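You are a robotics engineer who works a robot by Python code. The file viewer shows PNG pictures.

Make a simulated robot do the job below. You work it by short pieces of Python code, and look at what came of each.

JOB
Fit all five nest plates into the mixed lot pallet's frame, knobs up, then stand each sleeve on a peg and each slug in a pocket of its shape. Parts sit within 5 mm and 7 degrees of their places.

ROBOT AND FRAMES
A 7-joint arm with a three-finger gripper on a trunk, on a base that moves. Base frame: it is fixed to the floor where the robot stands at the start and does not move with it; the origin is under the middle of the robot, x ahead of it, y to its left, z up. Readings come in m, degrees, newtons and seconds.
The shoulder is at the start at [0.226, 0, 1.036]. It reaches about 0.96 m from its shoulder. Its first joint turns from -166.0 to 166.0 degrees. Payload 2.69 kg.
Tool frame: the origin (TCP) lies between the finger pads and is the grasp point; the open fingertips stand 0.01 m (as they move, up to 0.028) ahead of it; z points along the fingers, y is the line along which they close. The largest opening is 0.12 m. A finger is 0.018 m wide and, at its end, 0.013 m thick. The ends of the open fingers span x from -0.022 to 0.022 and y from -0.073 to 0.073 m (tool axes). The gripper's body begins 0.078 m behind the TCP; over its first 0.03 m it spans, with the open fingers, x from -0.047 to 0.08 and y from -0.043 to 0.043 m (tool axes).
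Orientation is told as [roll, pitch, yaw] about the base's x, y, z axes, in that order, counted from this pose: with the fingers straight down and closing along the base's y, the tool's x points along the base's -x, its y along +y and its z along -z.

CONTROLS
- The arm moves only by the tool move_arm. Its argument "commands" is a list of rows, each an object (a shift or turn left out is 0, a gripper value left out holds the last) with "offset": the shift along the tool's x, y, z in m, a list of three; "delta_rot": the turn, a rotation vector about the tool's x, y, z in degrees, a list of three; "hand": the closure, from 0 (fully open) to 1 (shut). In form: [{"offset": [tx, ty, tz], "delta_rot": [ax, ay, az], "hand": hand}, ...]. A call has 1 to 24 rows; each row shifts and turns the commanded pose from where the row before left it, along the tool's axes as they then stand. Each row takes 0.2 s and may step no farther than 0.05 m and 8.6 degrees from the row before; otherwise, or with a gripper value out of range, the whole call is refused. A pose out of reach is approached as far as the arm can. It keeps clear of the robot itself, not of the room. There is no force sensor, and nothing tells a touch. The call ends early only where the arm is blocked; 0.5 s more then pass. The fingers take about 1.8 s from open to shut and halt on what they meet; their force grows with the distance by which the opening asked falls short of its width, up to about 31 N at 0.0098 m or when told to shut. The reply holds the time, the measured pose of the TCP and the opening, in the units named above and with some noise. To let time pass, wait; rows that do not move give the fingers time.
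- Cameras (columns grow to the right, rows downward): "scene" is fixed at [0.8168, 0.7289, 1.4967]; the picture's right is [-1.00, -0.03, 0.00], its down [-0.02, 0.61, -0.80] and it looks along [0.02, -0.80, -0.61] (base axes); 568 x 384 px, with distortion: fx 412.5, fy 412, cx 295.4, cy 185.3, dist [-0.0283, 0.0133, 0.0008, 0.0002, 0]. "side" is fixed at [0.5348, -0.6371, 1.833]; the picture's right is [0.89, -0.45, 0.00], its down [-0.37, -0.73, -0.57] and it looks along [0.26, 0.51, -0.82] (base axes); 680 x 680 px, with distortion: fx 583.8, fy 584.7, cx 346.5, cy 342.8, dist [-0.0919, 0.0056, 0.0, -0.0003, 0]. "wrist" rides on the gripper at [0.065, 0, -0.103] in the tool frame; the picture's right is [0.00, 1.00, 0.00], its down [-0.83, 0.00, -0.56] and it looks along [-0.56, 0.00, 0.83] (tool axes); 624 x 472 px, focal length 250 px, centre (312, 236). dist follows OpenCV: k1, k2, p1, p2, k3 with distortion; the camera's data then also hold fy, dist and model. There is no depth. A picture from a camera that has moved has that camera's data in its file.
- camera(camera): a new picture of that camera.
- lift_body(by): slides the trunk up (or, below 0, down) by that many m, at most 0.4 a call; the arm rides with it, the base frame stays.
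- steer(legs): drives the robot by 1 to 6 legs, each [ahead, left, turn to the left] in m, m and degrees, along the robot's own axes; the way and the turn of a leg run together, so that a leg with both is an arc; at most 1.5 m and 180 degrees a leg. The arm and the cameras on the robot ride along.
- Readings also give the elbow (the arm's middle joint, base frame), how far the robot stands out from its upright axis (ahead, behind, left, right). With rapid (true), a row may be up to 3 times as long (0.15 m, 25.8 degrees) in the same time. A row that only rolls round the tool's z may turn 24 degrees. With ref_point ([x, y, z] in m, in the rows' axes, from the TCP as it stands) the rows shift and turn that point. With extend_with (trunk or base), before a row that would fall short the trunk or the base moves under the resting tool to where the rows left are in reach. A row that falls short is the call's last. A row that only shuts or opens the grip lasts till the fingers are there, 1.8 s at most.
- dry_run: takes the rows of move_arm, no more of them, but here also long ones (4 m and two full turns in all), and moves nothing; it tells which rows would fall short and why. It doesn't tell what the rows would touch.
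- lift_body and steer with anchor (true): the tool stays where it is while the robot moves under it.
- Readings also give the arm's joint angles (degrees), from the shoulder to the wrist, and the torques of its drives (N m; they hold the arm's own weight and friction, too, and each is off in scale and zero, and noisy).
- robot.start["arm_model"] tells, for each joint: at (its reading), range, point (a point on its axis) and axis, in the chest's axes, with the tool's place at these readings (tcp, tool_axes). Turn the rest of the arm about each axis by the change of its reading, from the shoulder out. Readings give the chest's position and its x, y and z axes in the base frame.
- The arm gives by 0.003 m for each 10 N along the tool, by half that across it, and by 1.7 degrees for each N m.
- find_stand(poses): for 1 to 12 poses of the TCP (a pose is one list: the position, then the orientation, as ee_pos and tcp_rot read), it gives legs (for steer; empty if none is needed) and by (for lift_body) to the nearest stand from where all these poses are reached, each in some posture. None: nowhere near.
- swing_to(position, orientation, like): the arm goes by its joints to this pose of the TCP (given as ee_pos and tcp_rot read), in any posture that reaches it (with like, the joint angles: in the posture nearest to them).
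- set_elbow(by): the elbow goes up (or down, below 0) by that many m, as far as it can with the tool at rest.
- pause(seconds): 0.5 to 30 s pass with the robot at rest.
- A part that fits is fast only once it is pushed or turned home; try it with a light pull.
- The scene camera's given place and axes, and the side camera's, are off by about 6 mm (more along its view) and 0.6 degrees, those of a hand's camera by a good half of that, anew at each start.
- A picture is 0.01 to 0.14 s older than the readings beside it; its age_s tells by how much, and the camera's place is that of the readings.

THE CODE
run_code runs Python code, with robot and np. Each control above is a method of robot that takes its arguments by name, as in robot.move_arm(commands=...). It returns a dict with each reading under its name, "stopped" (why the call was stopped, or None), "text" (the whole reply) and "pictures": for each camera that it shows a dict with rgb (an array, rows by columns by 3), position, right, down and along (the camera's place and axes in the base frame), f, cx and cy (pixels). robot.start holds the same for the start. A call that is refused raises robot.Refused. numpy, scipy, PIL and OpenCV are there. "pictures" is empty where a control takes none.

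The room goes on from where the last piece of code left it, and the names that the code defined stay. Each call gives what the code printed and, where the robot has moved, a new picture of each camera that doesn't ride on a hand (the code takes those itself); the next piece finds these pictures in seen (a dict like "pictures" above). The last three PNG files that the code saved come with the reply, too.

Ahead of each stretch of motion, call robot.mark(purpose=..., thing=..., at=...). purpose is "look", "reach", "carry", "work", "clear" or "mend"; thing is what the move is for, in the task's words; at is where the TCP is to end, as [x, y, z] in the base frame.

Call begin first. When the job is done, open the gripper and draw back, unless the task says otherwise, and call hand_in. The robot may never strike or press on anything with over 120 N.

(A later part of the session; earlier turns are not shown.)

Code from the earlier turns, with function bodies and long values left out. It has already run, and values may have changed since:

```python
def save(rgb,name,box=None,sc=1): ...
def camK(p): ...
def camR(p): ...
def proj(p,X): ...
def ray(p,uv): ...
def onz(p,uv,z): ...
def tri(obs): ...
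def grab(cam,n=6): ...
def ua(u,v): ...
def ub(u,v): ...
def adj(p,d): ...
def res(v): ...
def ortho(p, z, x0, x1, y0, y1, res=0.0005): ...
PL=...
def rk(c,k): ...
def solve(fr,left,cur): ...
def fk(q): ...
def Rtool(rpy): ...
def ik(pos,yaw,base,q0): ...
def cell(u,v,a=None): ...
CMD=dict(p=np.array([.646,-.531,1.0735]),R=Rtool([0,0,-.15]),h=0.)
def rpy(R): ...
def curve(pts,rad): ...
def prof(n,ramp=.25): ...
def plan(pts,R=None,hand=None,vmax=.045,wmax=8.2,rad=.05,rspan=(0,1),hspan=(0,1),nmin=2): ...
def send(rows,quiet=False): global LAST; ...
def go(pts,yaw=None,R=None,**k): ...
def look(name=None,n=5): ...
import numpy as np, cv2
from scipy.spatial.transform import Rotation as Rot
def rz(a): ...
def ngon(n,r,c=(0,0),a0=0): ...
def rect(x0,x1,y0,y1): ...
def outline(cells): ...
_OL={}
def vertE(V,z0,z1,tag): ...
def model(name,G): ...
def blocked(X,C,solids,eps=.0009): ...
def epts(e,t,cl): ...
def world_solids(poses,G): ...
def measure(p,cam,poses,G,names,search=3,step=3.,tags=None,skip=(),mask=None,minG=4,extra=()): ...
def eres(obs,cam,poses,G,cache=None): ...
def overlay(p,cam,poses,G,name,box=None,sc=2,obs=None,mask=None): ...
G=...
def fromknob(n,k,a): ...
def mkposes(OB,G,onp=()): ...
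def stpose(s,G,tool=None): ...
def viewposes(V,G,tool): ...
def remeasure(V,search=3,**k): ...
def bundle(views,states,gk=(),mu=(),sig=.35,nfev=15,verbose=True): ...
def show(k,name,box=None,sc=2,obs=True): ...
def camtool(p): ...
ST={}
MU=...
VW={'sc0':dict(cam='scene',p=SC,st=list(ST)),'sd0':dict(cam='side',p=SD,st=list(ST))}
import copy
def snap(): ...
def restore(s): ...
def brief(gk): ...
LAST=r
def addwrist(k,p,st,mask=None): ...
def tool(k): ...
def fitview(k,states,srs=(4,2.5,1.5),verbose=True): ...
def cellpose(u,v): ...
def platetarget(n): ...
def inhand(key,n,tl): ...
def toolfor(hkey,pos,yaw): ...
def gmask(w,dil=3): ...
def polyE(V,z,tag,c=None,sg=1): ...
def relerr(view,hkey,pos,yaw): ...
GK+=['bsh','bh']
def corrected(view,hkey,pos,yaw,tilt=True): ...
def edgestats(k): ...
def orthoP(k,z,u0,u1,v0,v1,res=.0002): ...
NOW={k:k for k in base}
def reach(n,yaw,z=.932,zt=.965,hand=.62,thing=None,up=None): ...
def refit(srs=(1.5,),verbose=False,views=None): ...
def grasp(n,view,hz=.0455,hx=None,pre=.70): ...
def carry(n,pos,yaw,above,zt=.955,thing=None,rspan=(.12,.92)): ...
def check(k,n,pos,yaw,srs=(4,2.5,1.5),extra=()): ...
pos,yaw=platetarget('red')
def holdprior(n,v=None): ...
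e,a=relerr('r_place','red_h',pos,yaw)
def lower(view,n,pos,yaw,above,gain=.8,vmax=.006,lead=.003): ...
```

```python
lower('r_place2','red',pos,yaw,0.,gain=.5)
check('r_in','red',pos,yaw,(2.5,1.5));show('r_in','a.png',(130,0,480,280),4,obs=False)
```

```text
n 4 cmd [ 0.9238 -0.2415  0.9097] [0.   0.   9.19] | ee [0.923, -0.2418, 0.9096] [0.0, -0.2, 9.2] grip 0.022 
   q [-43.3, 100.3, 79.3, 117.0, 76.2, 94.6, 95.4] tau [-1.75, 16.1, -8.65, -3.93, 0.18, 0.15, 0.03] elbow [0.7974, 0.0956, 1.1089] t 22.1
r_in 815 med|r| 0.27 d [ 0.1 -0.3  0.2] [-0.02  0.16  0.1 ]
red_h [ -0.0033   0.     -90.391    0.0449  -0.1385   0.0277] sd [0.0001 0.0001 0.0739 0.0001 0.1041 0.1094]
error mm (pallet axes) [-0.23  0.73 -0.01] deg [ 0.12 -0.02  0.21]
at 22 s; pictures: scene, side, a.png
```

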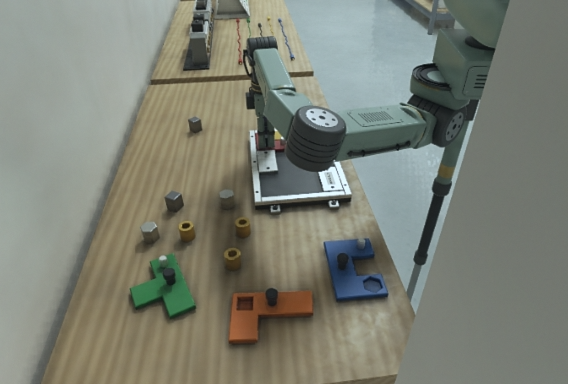

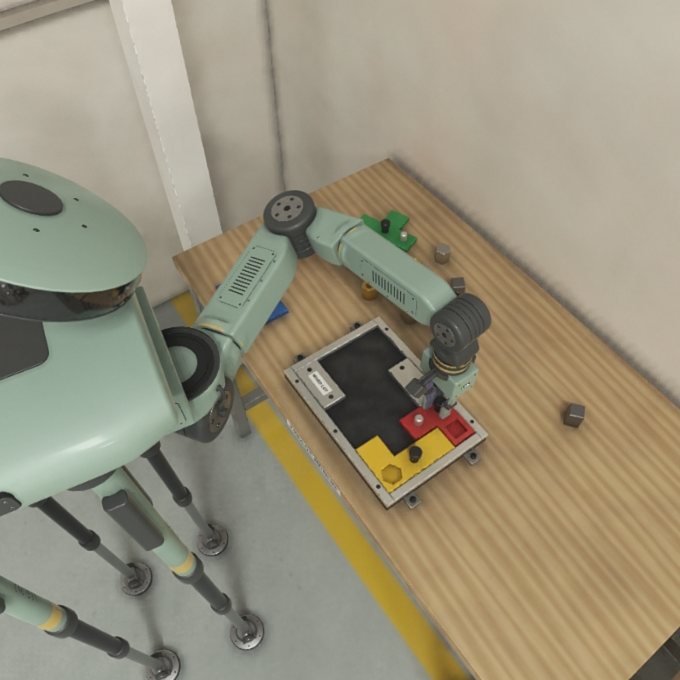

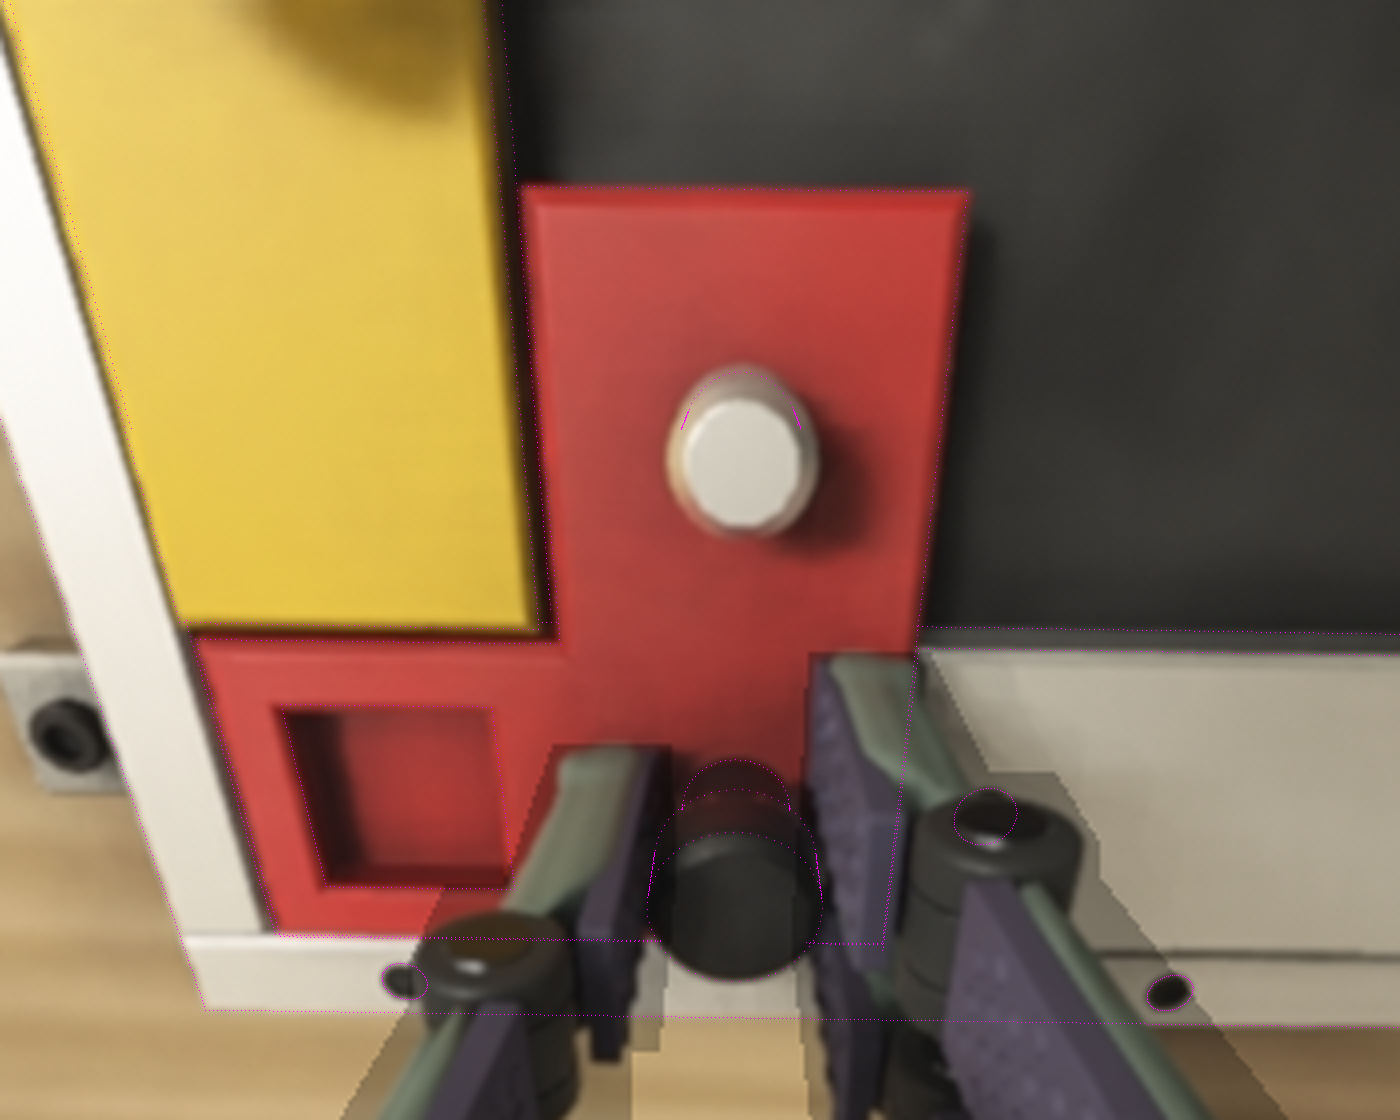

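```python
def release(n,view,nudge=(0,0,-.0006),hand=.64,on='floor',thing=None):
    if nudge is not None:
        rows,_,_=plan([CMD['p']+rz(ST['pallet']['v'][2])@np.array(nudge)],nmin=1);send(rows,quiet=True)
    R,t=stpose(ST[n+'_h'],G,tool(view));ST[n+'_f']=dict(n=n,on=on,v=np.r_[t[:2],np.degrees(np.arctan2(R[1,0],R[0,0]))]);NOW[n]=n+'_f'
    robot.mark(purpose='clear',thing=thing or n+' nest plate',at=(CMD['p']+[0,0,.05]).tolist())
    send([dict(hand=hand)])
    k=n+'_rel';p=look(k);addwrist(k,p,list(NOW.values()),gmask(LAST['grip_width']));fitview(k,[n+'_f'],(2.5,1.5))
def platereport():
    for n in PL:
        if NOW[n].endswith('_f'):
            pos,yaw=platetarget(n);v=ST[NOW[n]]['v'];print(n,np.round(rz(-ST['pallet']['v'][2])[:2,:2]@(v[:2]-pos[:2])*1000,2),round(v[2]-yaw,2))
release('red','r_in',(.0004,-.0009,-.0006));platereport()
reach('green',105)
p=look('g_hover');addwrist('g_hover',p,list(NOW.values()),gmask(LAST['grip_width']));fitview('g_hover',['green'],(4,2.5,1.5));show('g_hover','a.png',obs=False)
```

```text
n 1 cmd [ 0.9244 -0.2424  0.9091] [0.   0.   9.19] | ee [0.9244, -0.2423, 0.9104] [0.0, -0.2, 9.1] grip 0.0429 
   q [-43.1, 100.3, 79.3, 116.7, 76.1, 94.6, 95.5] tau [-1.49, 15.44, -8.13, -4.08, 0.15, 0.18, 0.01] elbow [0.803, 0.0957, 1.1072] t 23.4
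red_rel 780 med|r| 0.26 d [-0.1 -0.3  0.5] [-0.08  0.05  0.05]
red_f [  0.928   -0.2422 -80.8915] sd [0.0001 0.0001 0.081 ]
yellow [-0.87 -0.47] -0.25
red [ 0.45 -0.28] 0.41
every row is in reach
n 18 cmd [1.0712 0.2295 0.932 ] [  0.   0. 105.] | ee [1.0694, 0.231, 0.932] [0.2, 0.0, 104.7] grip 0.0452 
   q [-61.4, 101.5, 87.2, 56.6, 81.8, 98.7, 79.0] tau [-1.91, 24.61, -6.69, -2.84, 0.18, 0.08, -0.03] elbow [0.7161, 0.1722, 1.1099] t 27.2
g_hover 533 med|r| 0.28 d [-0.4  0.2 -0.2] [ 0.03 -0.01  0.38]
green [ 1.0717  0.231  30.5546] sd [0.0002 0.0002 0.1047]
at 27 s; pictures: scene, side, a.png
```

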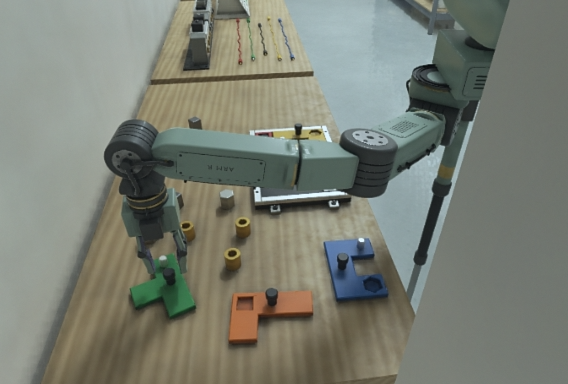

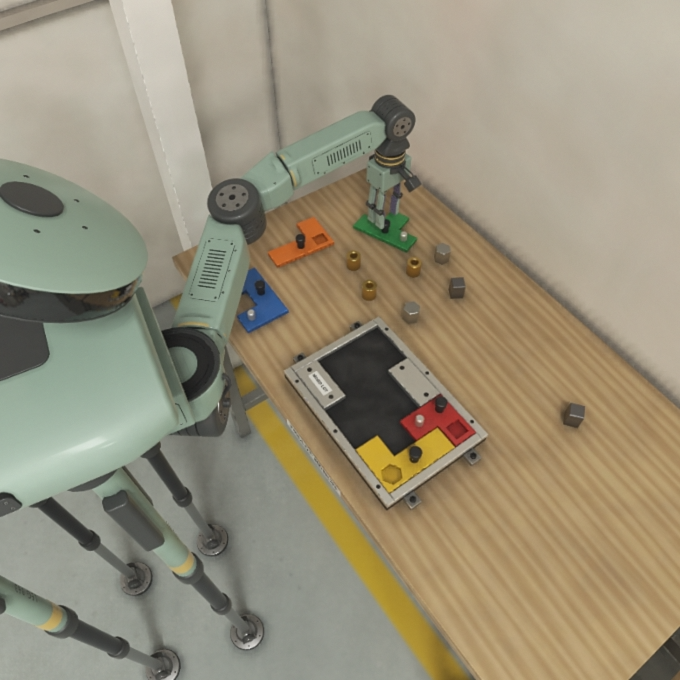

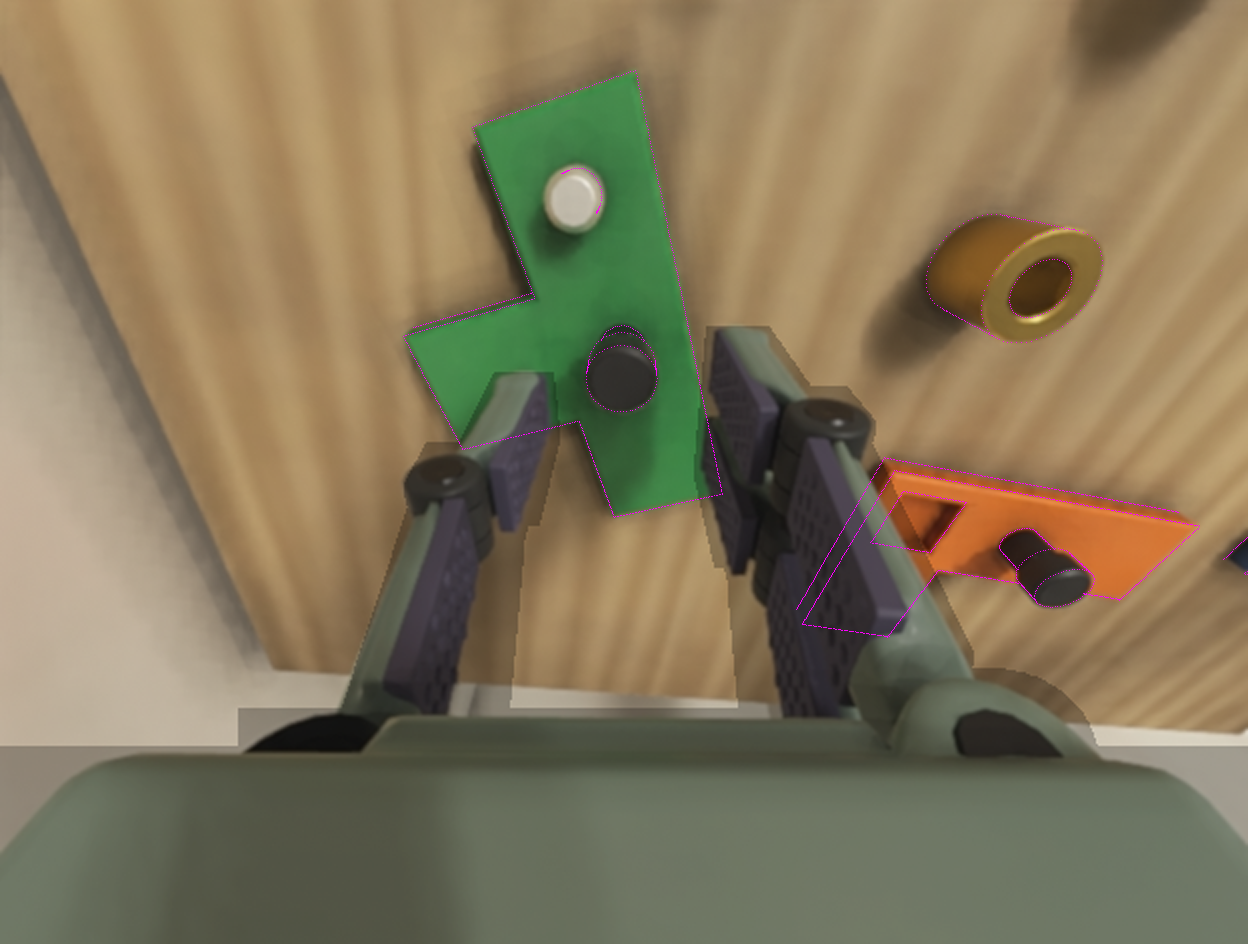

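```python
refit(views=['r_place','r_place2','r_in','red_rel','g_hover','red_grip'])
grasp('green','g_hover');holdprior('green')
assert .018<LAST['grip_width']<.025
pos,yaw=platetarget('green');carry('green',pos,yaw,.016,.965,rspan=(.12,.85))
check('g_place','green',pos,yaw);show('g_place','a.png')
```

```text
shift [ 0.0022 -0.002  -0.0376]
n 4 cmd [1.0734 0.2275 0.8944] [  0.   0. 105.] | ee [1.0738, 0.2282, 0.8944] [-0.3, 0.0, 104.7] grip 0.0215 
   q [-62.2, 98.7, 88.6, 59.4, 83.3, 95.3, 77.5] tau [-1.11, 24.83, -6.95, -2.96, 0.11, 0.26, 0.01] elbow [0.7162, 0.1792, 1.0913] t 28.8
green_grip 576 med|r| 0.34 d [-0.7 -1.1 -0.3] [-0.01  0.    0.03]
green_g [ 1.0723  0.2302 30.2323] sd [0.0002 0.0001 0.089 ]
{'n': 'green', 'on': 'hand', 'v': array([ -0.0034,   0.0003, -74.5018,   0.0453,   0.    ,   0.    ])}
tool target [ 0.8177 -0.2073  0.9102] [ 0.     0.    -6.761]
n 23 cmd [ 0.8177 -0.2073  0.9262] [ 0.    0.   -6.76] | ee [0.8193, -0.2083, 0.9277] [0.0, 0.1, -6.5] grip 0.0215 
   q [-55.7, 105.6, 72.0, 135.3, 66.2, 91.0, 104.0] tau [-1.32, 12.47, -6.81, -5.54, 0.2, 0.1, -0.02] elbow [0.7407, 0.1442, 1.1442] t 33.6
g_place 1217 med|r| 0.21 d [-0.4 -0.1  0.1] [ 0.09 -0.01 -0.07]
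green_h [ -0.0034   0.0001 -74.5553   0.0454  -0.0995  -0.041 ] sd [0.0001 0.0001 0.0645 0.0001 0.0993 0.0946]
error mm (pallet axes) [ 0.9  -0.81 17.75] deg [0.15 0.08 0.15]
at 34 s; pictures: scene, side, a.png
```

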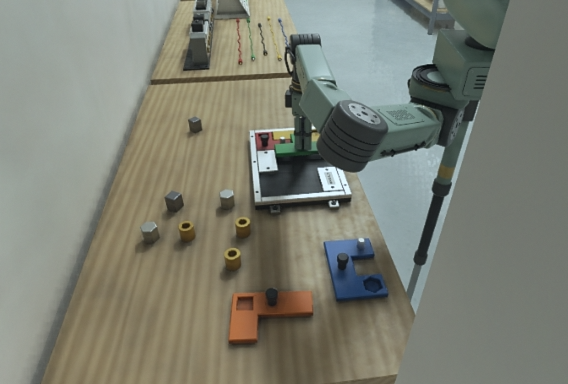

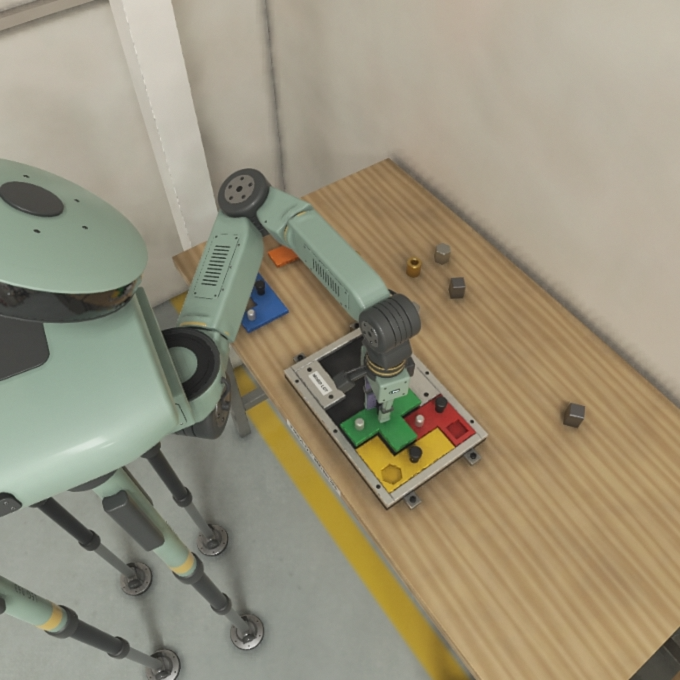

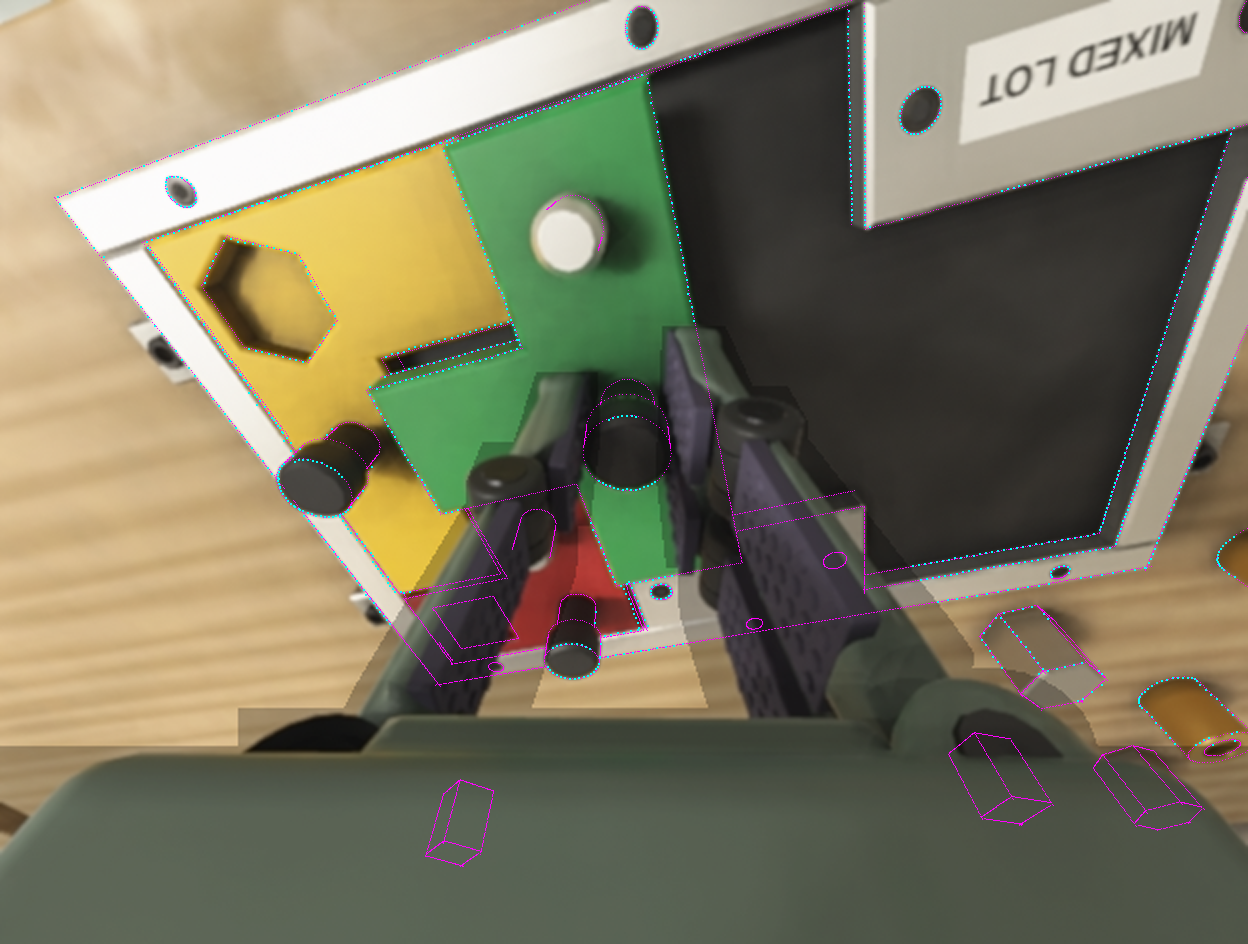

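```python
def errP(k,n,pos,yaw):
    e,a=relerr(k,n+'_h',pos,yaw);return rz(-ST['pallet']['v'][2])@e*1000,a
lower('g_place','green',pos,yaw,.013,gain=.6)
check('g_place2','green',pos,yaw,(2.5,1.5));e,a=errP('g_place2','green',pos,yaw)
if np.abs(e[:2]).max()<.7 and abs(a[2])<.45:
    lower('g_place2','green',pos,yaw,0.,gain=.5)
    check('g_in','green',pos,yaw,(2.5,1.5));show('g_in','a.png',(20,0,480,350),3,obs=False)
```

```text
n 2 cmd [ 0.8171 -0.2069  0.9214] [ 0.    0.   -6.91] | ee [0.8175, -0.2064, 0.9232] [0.0, 0.0, -7.1] grip 0.0215 
   q [-55.9, 105.2, 72.4, 135.9, 66.8, 90.8, 104.4] tau [-1.94, 12.32, -6.91, -5.57, 0.18, 0.09, -0.04] elbow [0.7399, 0.1462, 1.1419] t 34.2
g_place2 1212 med|r| 0.23 d [-0.3 -0.1  0. ] [ 0.09  0.04 -0.  ]
green_h [ -0.0035   0.0001 -74.5437   0.0453  -0.1039   0.0197] sd [0.0001 0.0001 0.0655 0.0001 0.0997 0.0972]
error mm (pallet axes) [-0.39  0.73 13.41] deg [ 0.16  0.11 -0.39]
at 34 s; pictures: scene, side
```

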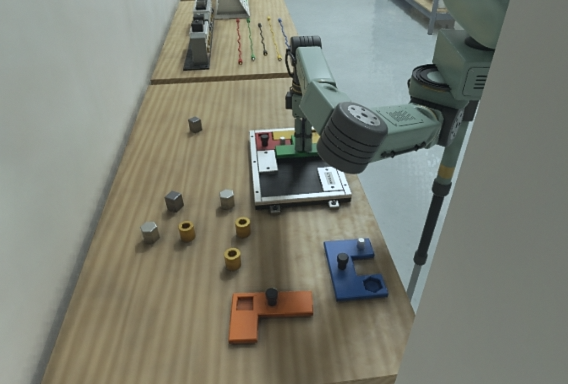

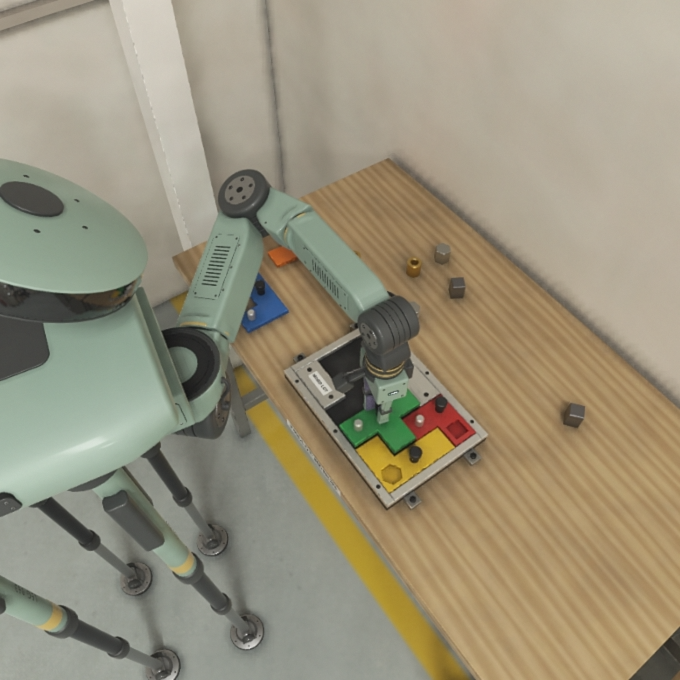

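```python
lower('g_place2','green',pos+rz(8.7)@[0,-.0002,0],yaw-.08,0.,gain=.7)
check('g_in','green',pos,yaw,(2.5,1.5));show('g_in','a.png',(20,0,480,350),3,obs=False)
```

```text
n 4 cmd [ 0.8175 -0.2075  0.908 ] [ 0.    0.   -6.61] | ee [0.8165, -0.2061, 0.9095] [-0.1, 0.1, -6.5] grip 0.0215 
   q [-55.9, 104.4, 74.4, 136.8, 68.8, 89.6, 103.5] tau [-2.03, 12.59, -6.52, -4.87, 0.25, 0.26, 0.01] elbow [0.7417, 0.1468, 1.1313] t 35.5
g_in 1172 med|r| 0.23 d [-0.4 -0.4  0.1] [ 0.02 -0.   -0.06]
green_h [ -0.0035   0.0001 -74.5993   0.0453  -0.0881  -0.0172] sd [0.0001 0.0001 0.067  0.0001 0.1029 0.1035]
error mm (pallet axes) [-1.    0.51  0.  ] deg [-0.06  0.06  0.09]
at 35 s; pictures: scene, side, a.png
```

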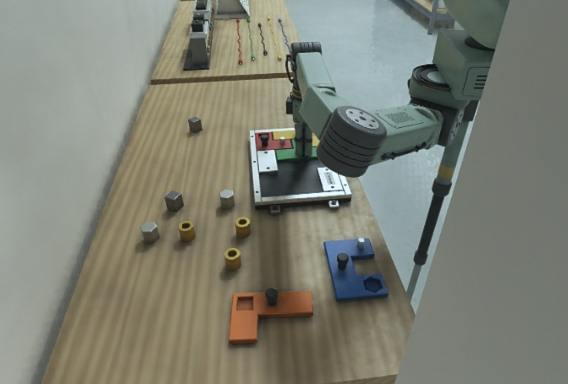

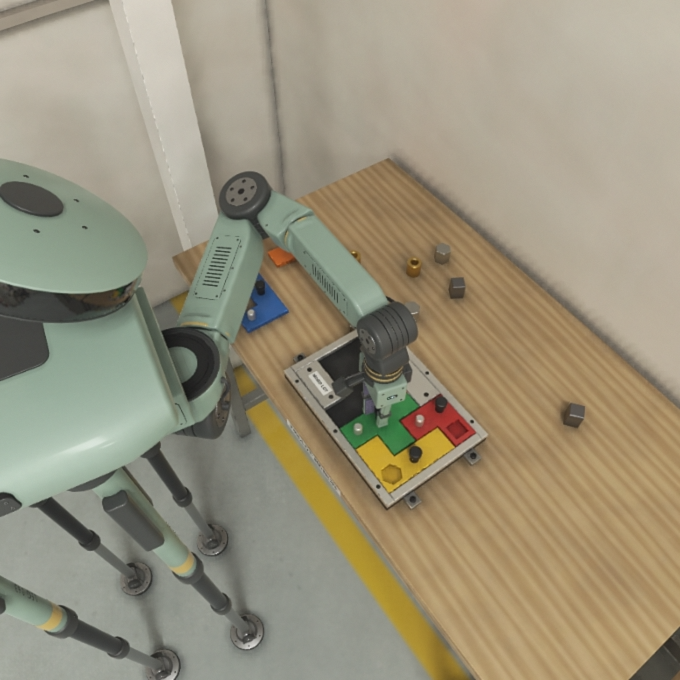

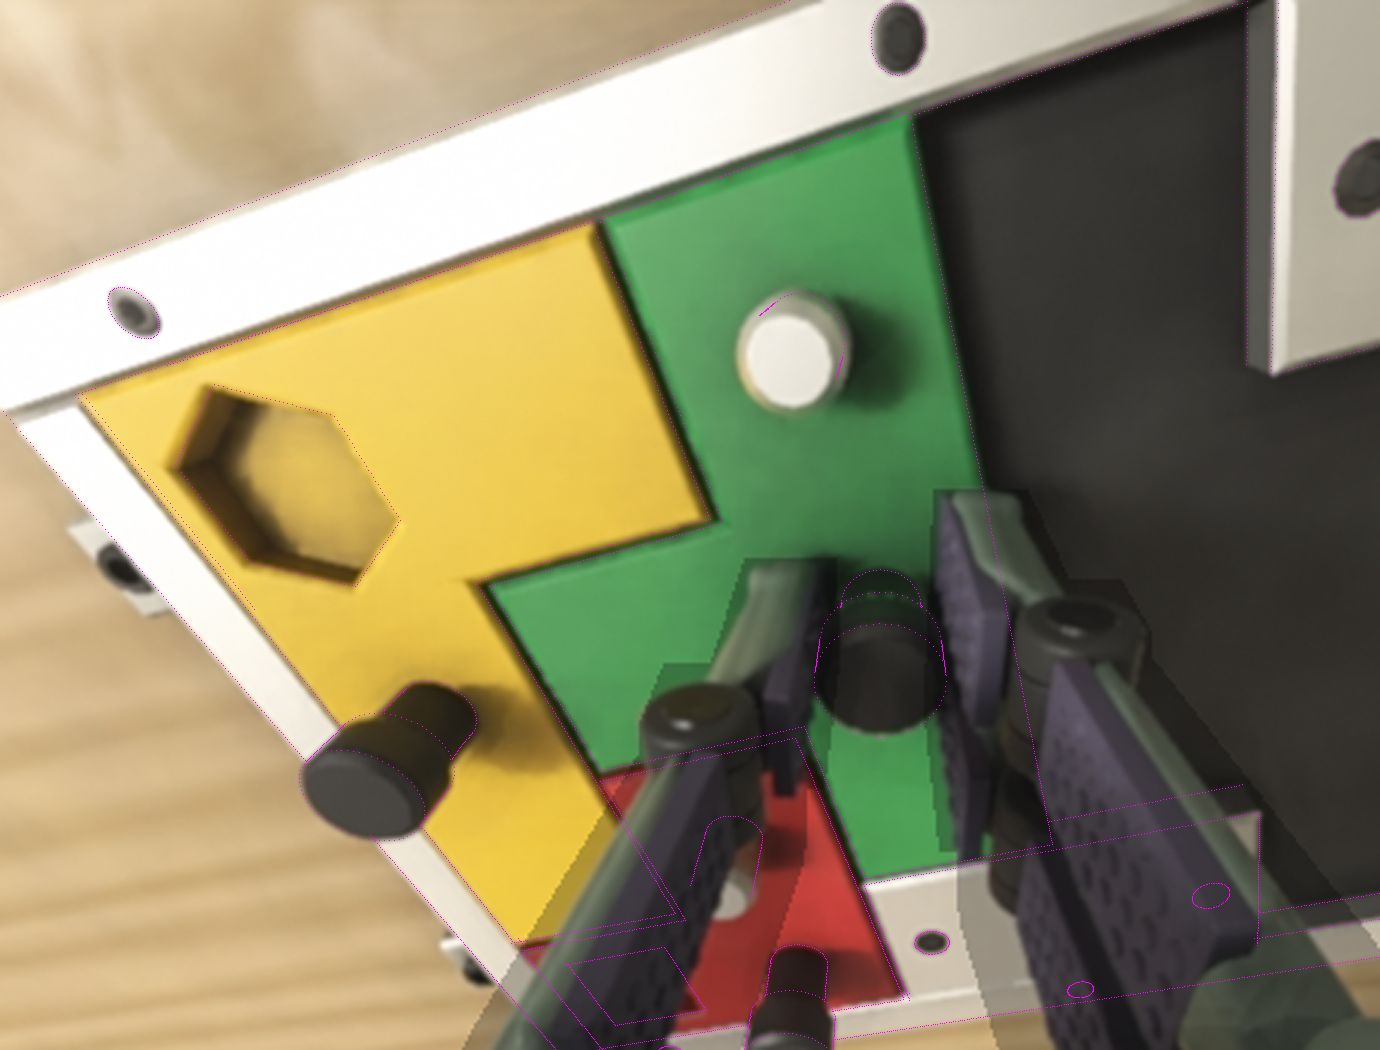

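```python
release('green','g_in',(.0003,-.0010,-.0006));platereport()
reach('orange',45)
p=look('o_hover');addwrist('o_hover',p,list(NOW.values()),gmask(LAST['grip_width']));fitview('o_hover',['orange'],(4,2.5,1.5));show('o_hover','a.png',obs=False)
```

```text
n 1 cmd [ 0.8179 -0.2085  0.9074] [ 0.    0.   -6.61] | ee [0.8177, -0.2074, 0.9094] [-0.1, 0.2, -6.6] grip 0.0427 
   q [-55.7, 104.4, 74.7, 136.7, 68.9, 89.6, 103.5] tau [-1.48, 13.12, -6.3, -5.15, 0.1, 0.22, 0.01] elbow [0.7403, 0.1477, 1.137] t 36.8
green_rel 1164 med|r| 0.23 d [-0.4 -0.5 -0.2] [-0.   -0.06 -0.07]
green_f [  0.8208  -0.2078 -81.2081] sd [0.0001 0.0001 0.0725]
yellow [-1.33 -0.48] -0.36
green [-0.41 -0.31] 0.05
red [ 0.29 -0.47] 0.33
every row is in reach
n 17 cmd [0.8725 0.2721 0.932 ] [ 0.  0. 45.] | ee [0.8725, 0.2717, 0.9323] [0.0, 0.1, 45.0] grip 0.0447 
   q [-95.7, 100.9, 80.9, 93.3, 78.4, 98.4, 135.3] tau [-1.16, 19.15, -8.67, -3.38, 0.1, 0.23, -0.03] elbow [0.5207, 0.2353, 1.1068] t 40.4
o_hover 353 med|r| 0.28 d [ 0.1 -0.5  0.4] [ 0.02 -0.02  0.  ]
orange [0.8731 0.2719 3.6513] sd [0.0003 0.0002 0.1439]
at 40 s; pictures: scene, side, a.png
```

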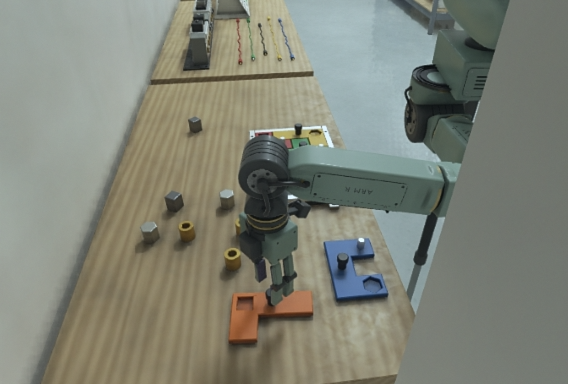

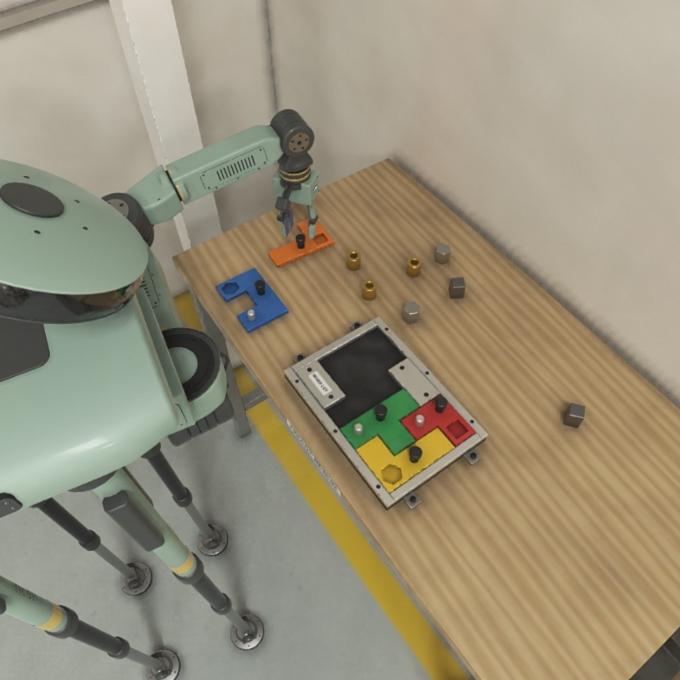

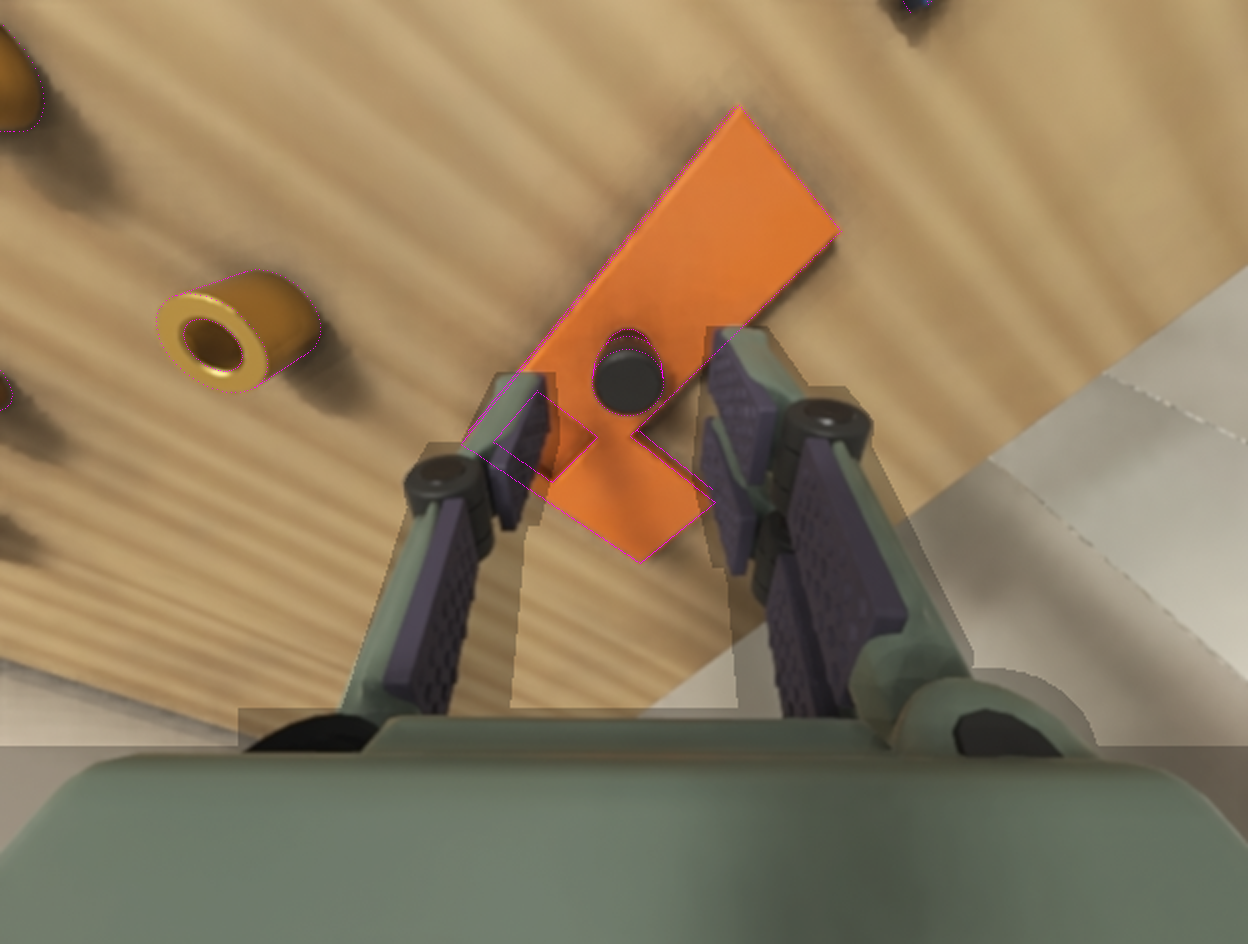

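```python
refit(views=['g_place','g_place2','g_in','green_rel','o_hover','green_grip'])
for k,V in VW.items():
    if V['cam']=='wrist':
        Rt,pt=tool(k);c=V['p']['cmd'];print(k.ljust(11),np.round((pt-c['p'])*1000,1),np.round(Rot.from_matrix(Rt@c['R'].T).as_rotvec(degrees=True),2))
grasp('orange','o_hover');holdprior('orange')
assert .018<LAST['grip_width']<.025
pos,yaw=platetarget('orange');carry('orange',pos,yaw,.0145,.96,rspan=(.12,.85))
check('o_place','orange',pos,yaw);show('o_place','a.png')
```

```text
w1          [-0.4  1.1  0.6] [ 0.01 -0.05 -0.07]
y_hover     [ 0.4 -0.   0.5] [0.04 0.09 0.28]
y_hover3    [ 0.9 -1.4  0.5] [ 0.13  0.21 -0.17]
y_grip      [ 1.  -1.1  0.7] [ 0.16  0.14 -0.12]
y_place     [-1.  -0.4  1.4] [-0.02 -0.1  -0.2 ]
y_place2    [0.1 0.  1.6] [-0.2  -0.14 -0.19]
y_in        [0.9 1.  3.5] [-0.07 -0.16 -0.26]
y_rel       [-0.1  0.7  0.4] [ 0.04 -0.26 -0.33]
r_hover     [1.  2.  1.2] [-0.14  0.21  0.2 ]
red_grip    [ 1.1 -0.8  0.3] [ 0.03 -0.27 -0.17]
r_place     [ 0.2 -1.  -0.7] [-0.1  -0.24  0.12]
r_place2    [ 0.6 -1.   0.1] [-0.08 -0.23 -0.19]
r_in        [ 0.1 -0.1  0.1] [ 0.   -0.17  0.02]
red_rel     [ 0.6 -0.5  1.4] [ 0.02 -0.15 -0.06]
g_hover     [-1.   0.9 -0. ] [-0.02  0.15 -0.23]
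green_grip  [-0.1 -0.4 -0.2] [ 0.13 -0.34 -0.28]
g_place     [ 1.3 -0.5  1.9] [0.07 0.14 0.22]
g_place2    [0.3 0.4 2.2] [ 0.09  0.14 -0.18]
g_in        [-0.7  0.9  2.2] [-0.11  0.13  0.05]
green_rel   [-0.4  0.9  1.7] [-0.06  0.17 -0.02]
o_hover     [ 0.3 -0.3  0.4] [-0.16  0.03  0.22]
shift [-0.0011 -0.0008 -0.0379]
n 4 cmd [0.8714 0.2713 0.8941] [ 0.  0. 45.] | ee [0.8735, 0.2717, 0.8938] [-0.1, 0.2, 45.2] grip 0.0217 
   q [-96.3, 98.2, 83.6, 95.2, 81.1, 95.7, 134.8] tau [-1.36, 19.85, -8.97, -3.03, 0.21, 0.15, 0.03] elbow [0.5162, 0.2383, 1.0913] t 42.3
orange_grip 308 med|r| 0.25 d [ 0.3 -0.8  0.7] [-0.    0.03 -0.02]
orange_g [0.8734 0.2723 3.2124] sd [0.0003 0.0002 0.1435]
{'n': 'orange', 'on': 'hand', 'v': array([ -0.0011,   0.0004, -41.987 ,   0.0457,   0.    ,   0.    ])}
tool target [ 0.8132 -0.1589  0.9103] [ 0.      0.     50.7024]
n 17 cmd [ 0.8132 -0.1589  0.9248] [ 0.   0.  50.7] | ee [0.8141, -0.1589, 0.9235] [0.0, 0.0, 50.5] grip 0.0217 
   q [-66.6, 107.7, 71.9, 138.1, 64.9, 88.5, 55.1] tau [-2.13, 12.02, -6.82, -5.86, 0.11, 0.14, 0.06] elbow [0.6883, 0.1771, 1.1545] t 45.9
o_place 1320 med|r| 0.24 d [ 0.1 -0.8  0.4] [ 0.04  0.08 -0.01]
orange_h [ -0.0011   0.0002 -41.9664   0.0456   0.0304  -0.1618] sd [0.0001 0.0001 0.0936 0.0001 0.1131 0.0915]
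error mm (pallet axes) [ 0.41 -1.02 13.66] deg [ 0.2   0.   -0.06]
at 46 s; pictures: scene, side, a.png
```

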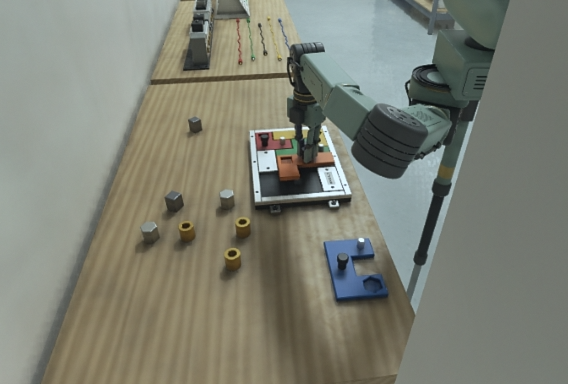

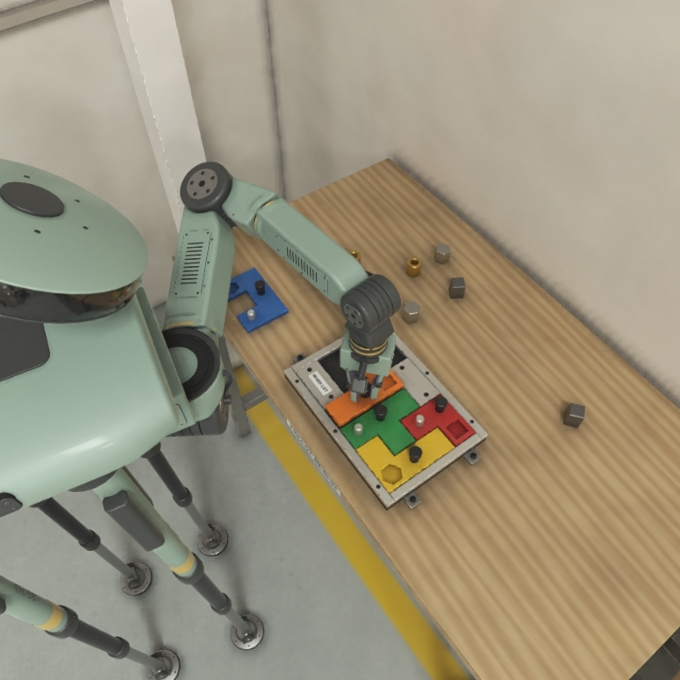

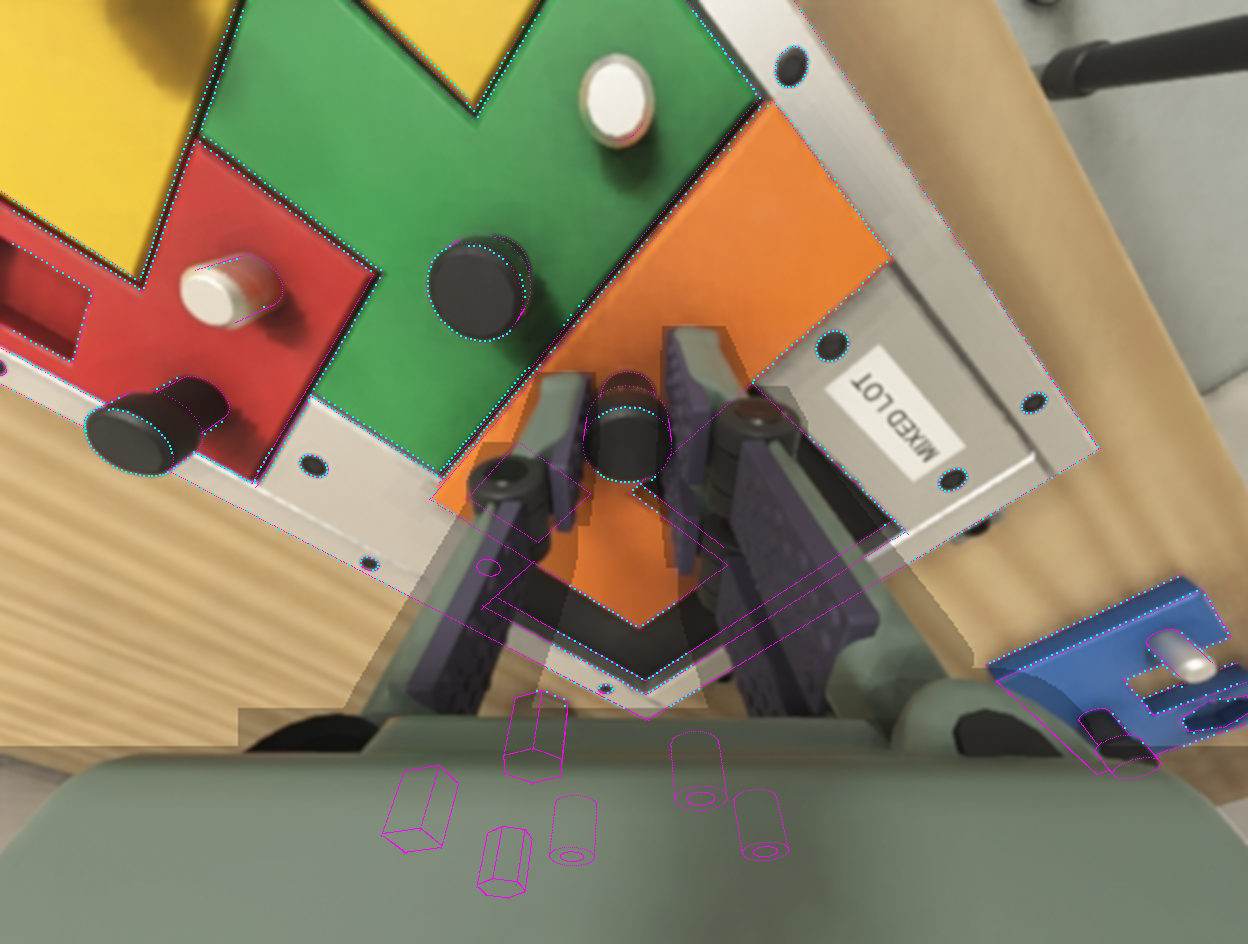

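```python
lower('o_place','orange',pos,yaw,0.,gain=.25)
check('o_in','orange',pos,yaw,(2.5,1.5));show('o_in','a.png',(150,0,560,370),3,obs=False)
```

```text
n 4 cmd [ 0.8131 -0.1587  0.9112] [ 0.    0.   50.76] | ee [0.8134, -0.1589, 0.9158] [-0.7, -0.1, 50.7] grip 0.0217 
   q [-67.2, 106.9, 73.0, 139.2, 66.6, 87.4, 55.0] tau [-2.28, 11.76, -4.08, -5.98, 0.74, 0.73, 0.06] elbow [0.684, 0.1806, 1.148] t 46.8
o_in 1239 med|r| 0.25 d [ 1.  -0.4 -0.2] [ 0.09  0.   -0.07]
orange_h [ -0.0009   0.0007 -41.3987   0.0458   0.0343  -0.0382] sd [0.0001 0.0001 0.1203 0.0002 0.1178 0.1172]
error mm (pallet axes) [-0.15  0.06  4.98] deg [-0.27 -0.57  0.52]
at 47 s; pictures: scene, side, a.png
```

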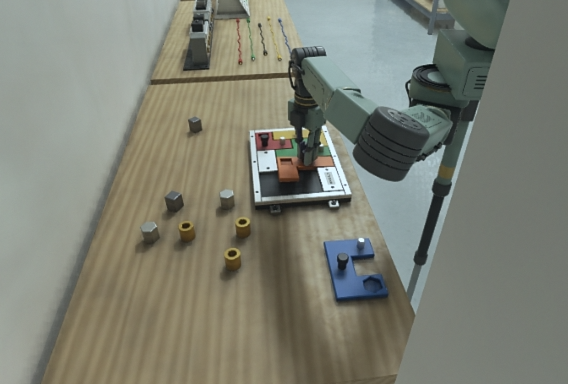

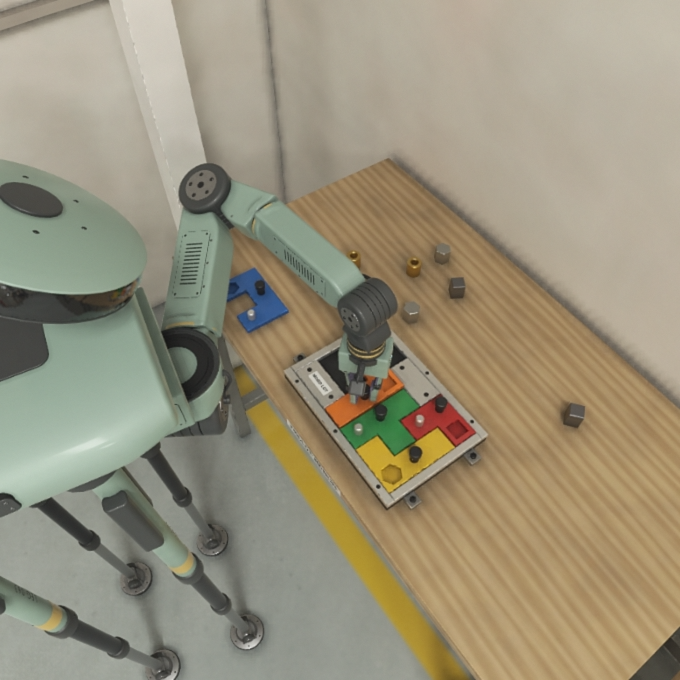

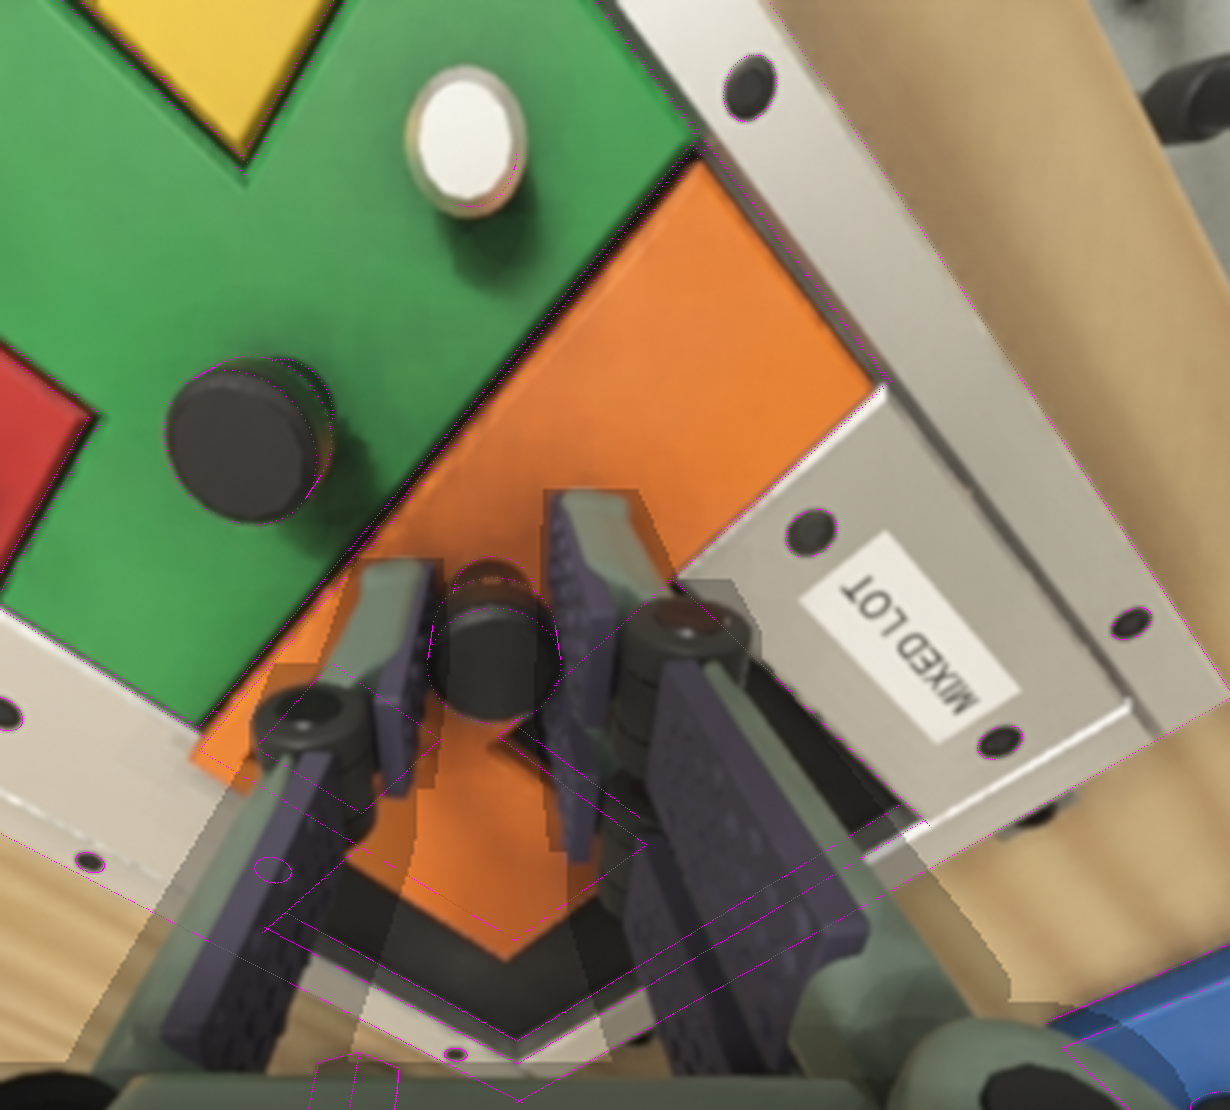

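```python
ST['orange_h0']=copy.deepcopy(ST['orange_h']);ST['orange_h0']['v']=np.array([-0.0011,0.0002,-41.9664,0.0456,0.0304,-0.1618])
VW['o_place']['st']=[k if k!='orange_h' else 'orange_h0' for k in VW['o_place']['st']]
del ST['orange_h']['prior']
ax=tool('o_in')[0].T@rz(8.7)@np.array([0,-1,0])*3.8
ST['orange_h']['v']=np.array([-.002,-.001,-42,.0455,ax[0],ax[1]])
fitview('o_in',['orange_h'],(5,4,2.5,1.5));show('o_in','a.png',(150,0,560,370),3)
def cornersP(k,n,key):
    R,t=stpose(ST[key],G,tool(k));Rp,tp_=stpose(ST['pallet'],G);V,N=_OL[n];V=V*G['P']+N*G['g']
    return ((np.c_[V,np.zeros(len(V))]@R.T+t-tp_)@Rp)*1000
print(errP('o_in','orange',pos,yaw));print(np.round(cornersP('o_in','orange','orange_h'),1));print(np.round(cornersP('o_place','orange','orange_h0'),1));print({k:round(G[k]*1000,2) for k in GK})
SDx=grab('side',6);SCx=grab('scene',6);save(SCx['rgb'],'b.png',(245,120,355,210),9);save(SDx['rgb'],'c.png',(290,330,450,470),7)
```

```text
o_in 1346 med|r| 0.23 d [ 1.1 -0.4 -0.1] [ 0.08  0.02 -0.06]
orange_h [ -0.0027  -0.     -42.5926   0.046    1.9786  -3.425 ] sd [0.0001 0.0001 0.1268 0.0002 0.3443 0.1738]
(array([1.8097, 0.7408, 4.8619]), array([ 1.1343, -4.1966, -0.6462]))
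[[-97.5   2.3  -0.9]
 [ 50.6   0.6  10.2]
 [ 51.7  99.1  11.1]
 [  3.3  99.7   7.5]
 [  2.7  49.7   7. ]
 [-97.   50.9  -0.5]]
[[-98.9  -0.3  13.6]
 [ 49.7  -0.4  13.6]
 [ 49.8  98.1  14. ]
 [  1.2  98.2  14. ]
 [  1.2  48.2  13.8]
 [-98.8  48.3  13.7]]
{'g': 0.73, 'tp': 10.88, 'kh': 29.3, 'kr': 11.14, 'psq': 30.0, 'phex': 33.7, 'sh': 33.0, 'sr': 15.94, 'si': 8.44, 'hw': 32.12, 'hh': 35.81, 'qw': 27.98, 'qh': 39.96, 'fg': 0.52, 'bg': 0.45, 'fw': 16.09, 'scu': 108.5, 'scv': 129.85, 'scr': 3.77, 'zt': 849.0, 'zf': 864.61, 'cp': 0.39, 'cb': 0.5, 'cq': 0.36, 'cf': 1.6, 'cs': 1.49, 'bsv': 37.0, 'bsr': 4.79, 'fh': 9.96, 'bsh': 2.24, 'bh': 1.95}
at 47 s; pictures: a.png, b.png, c.png
```

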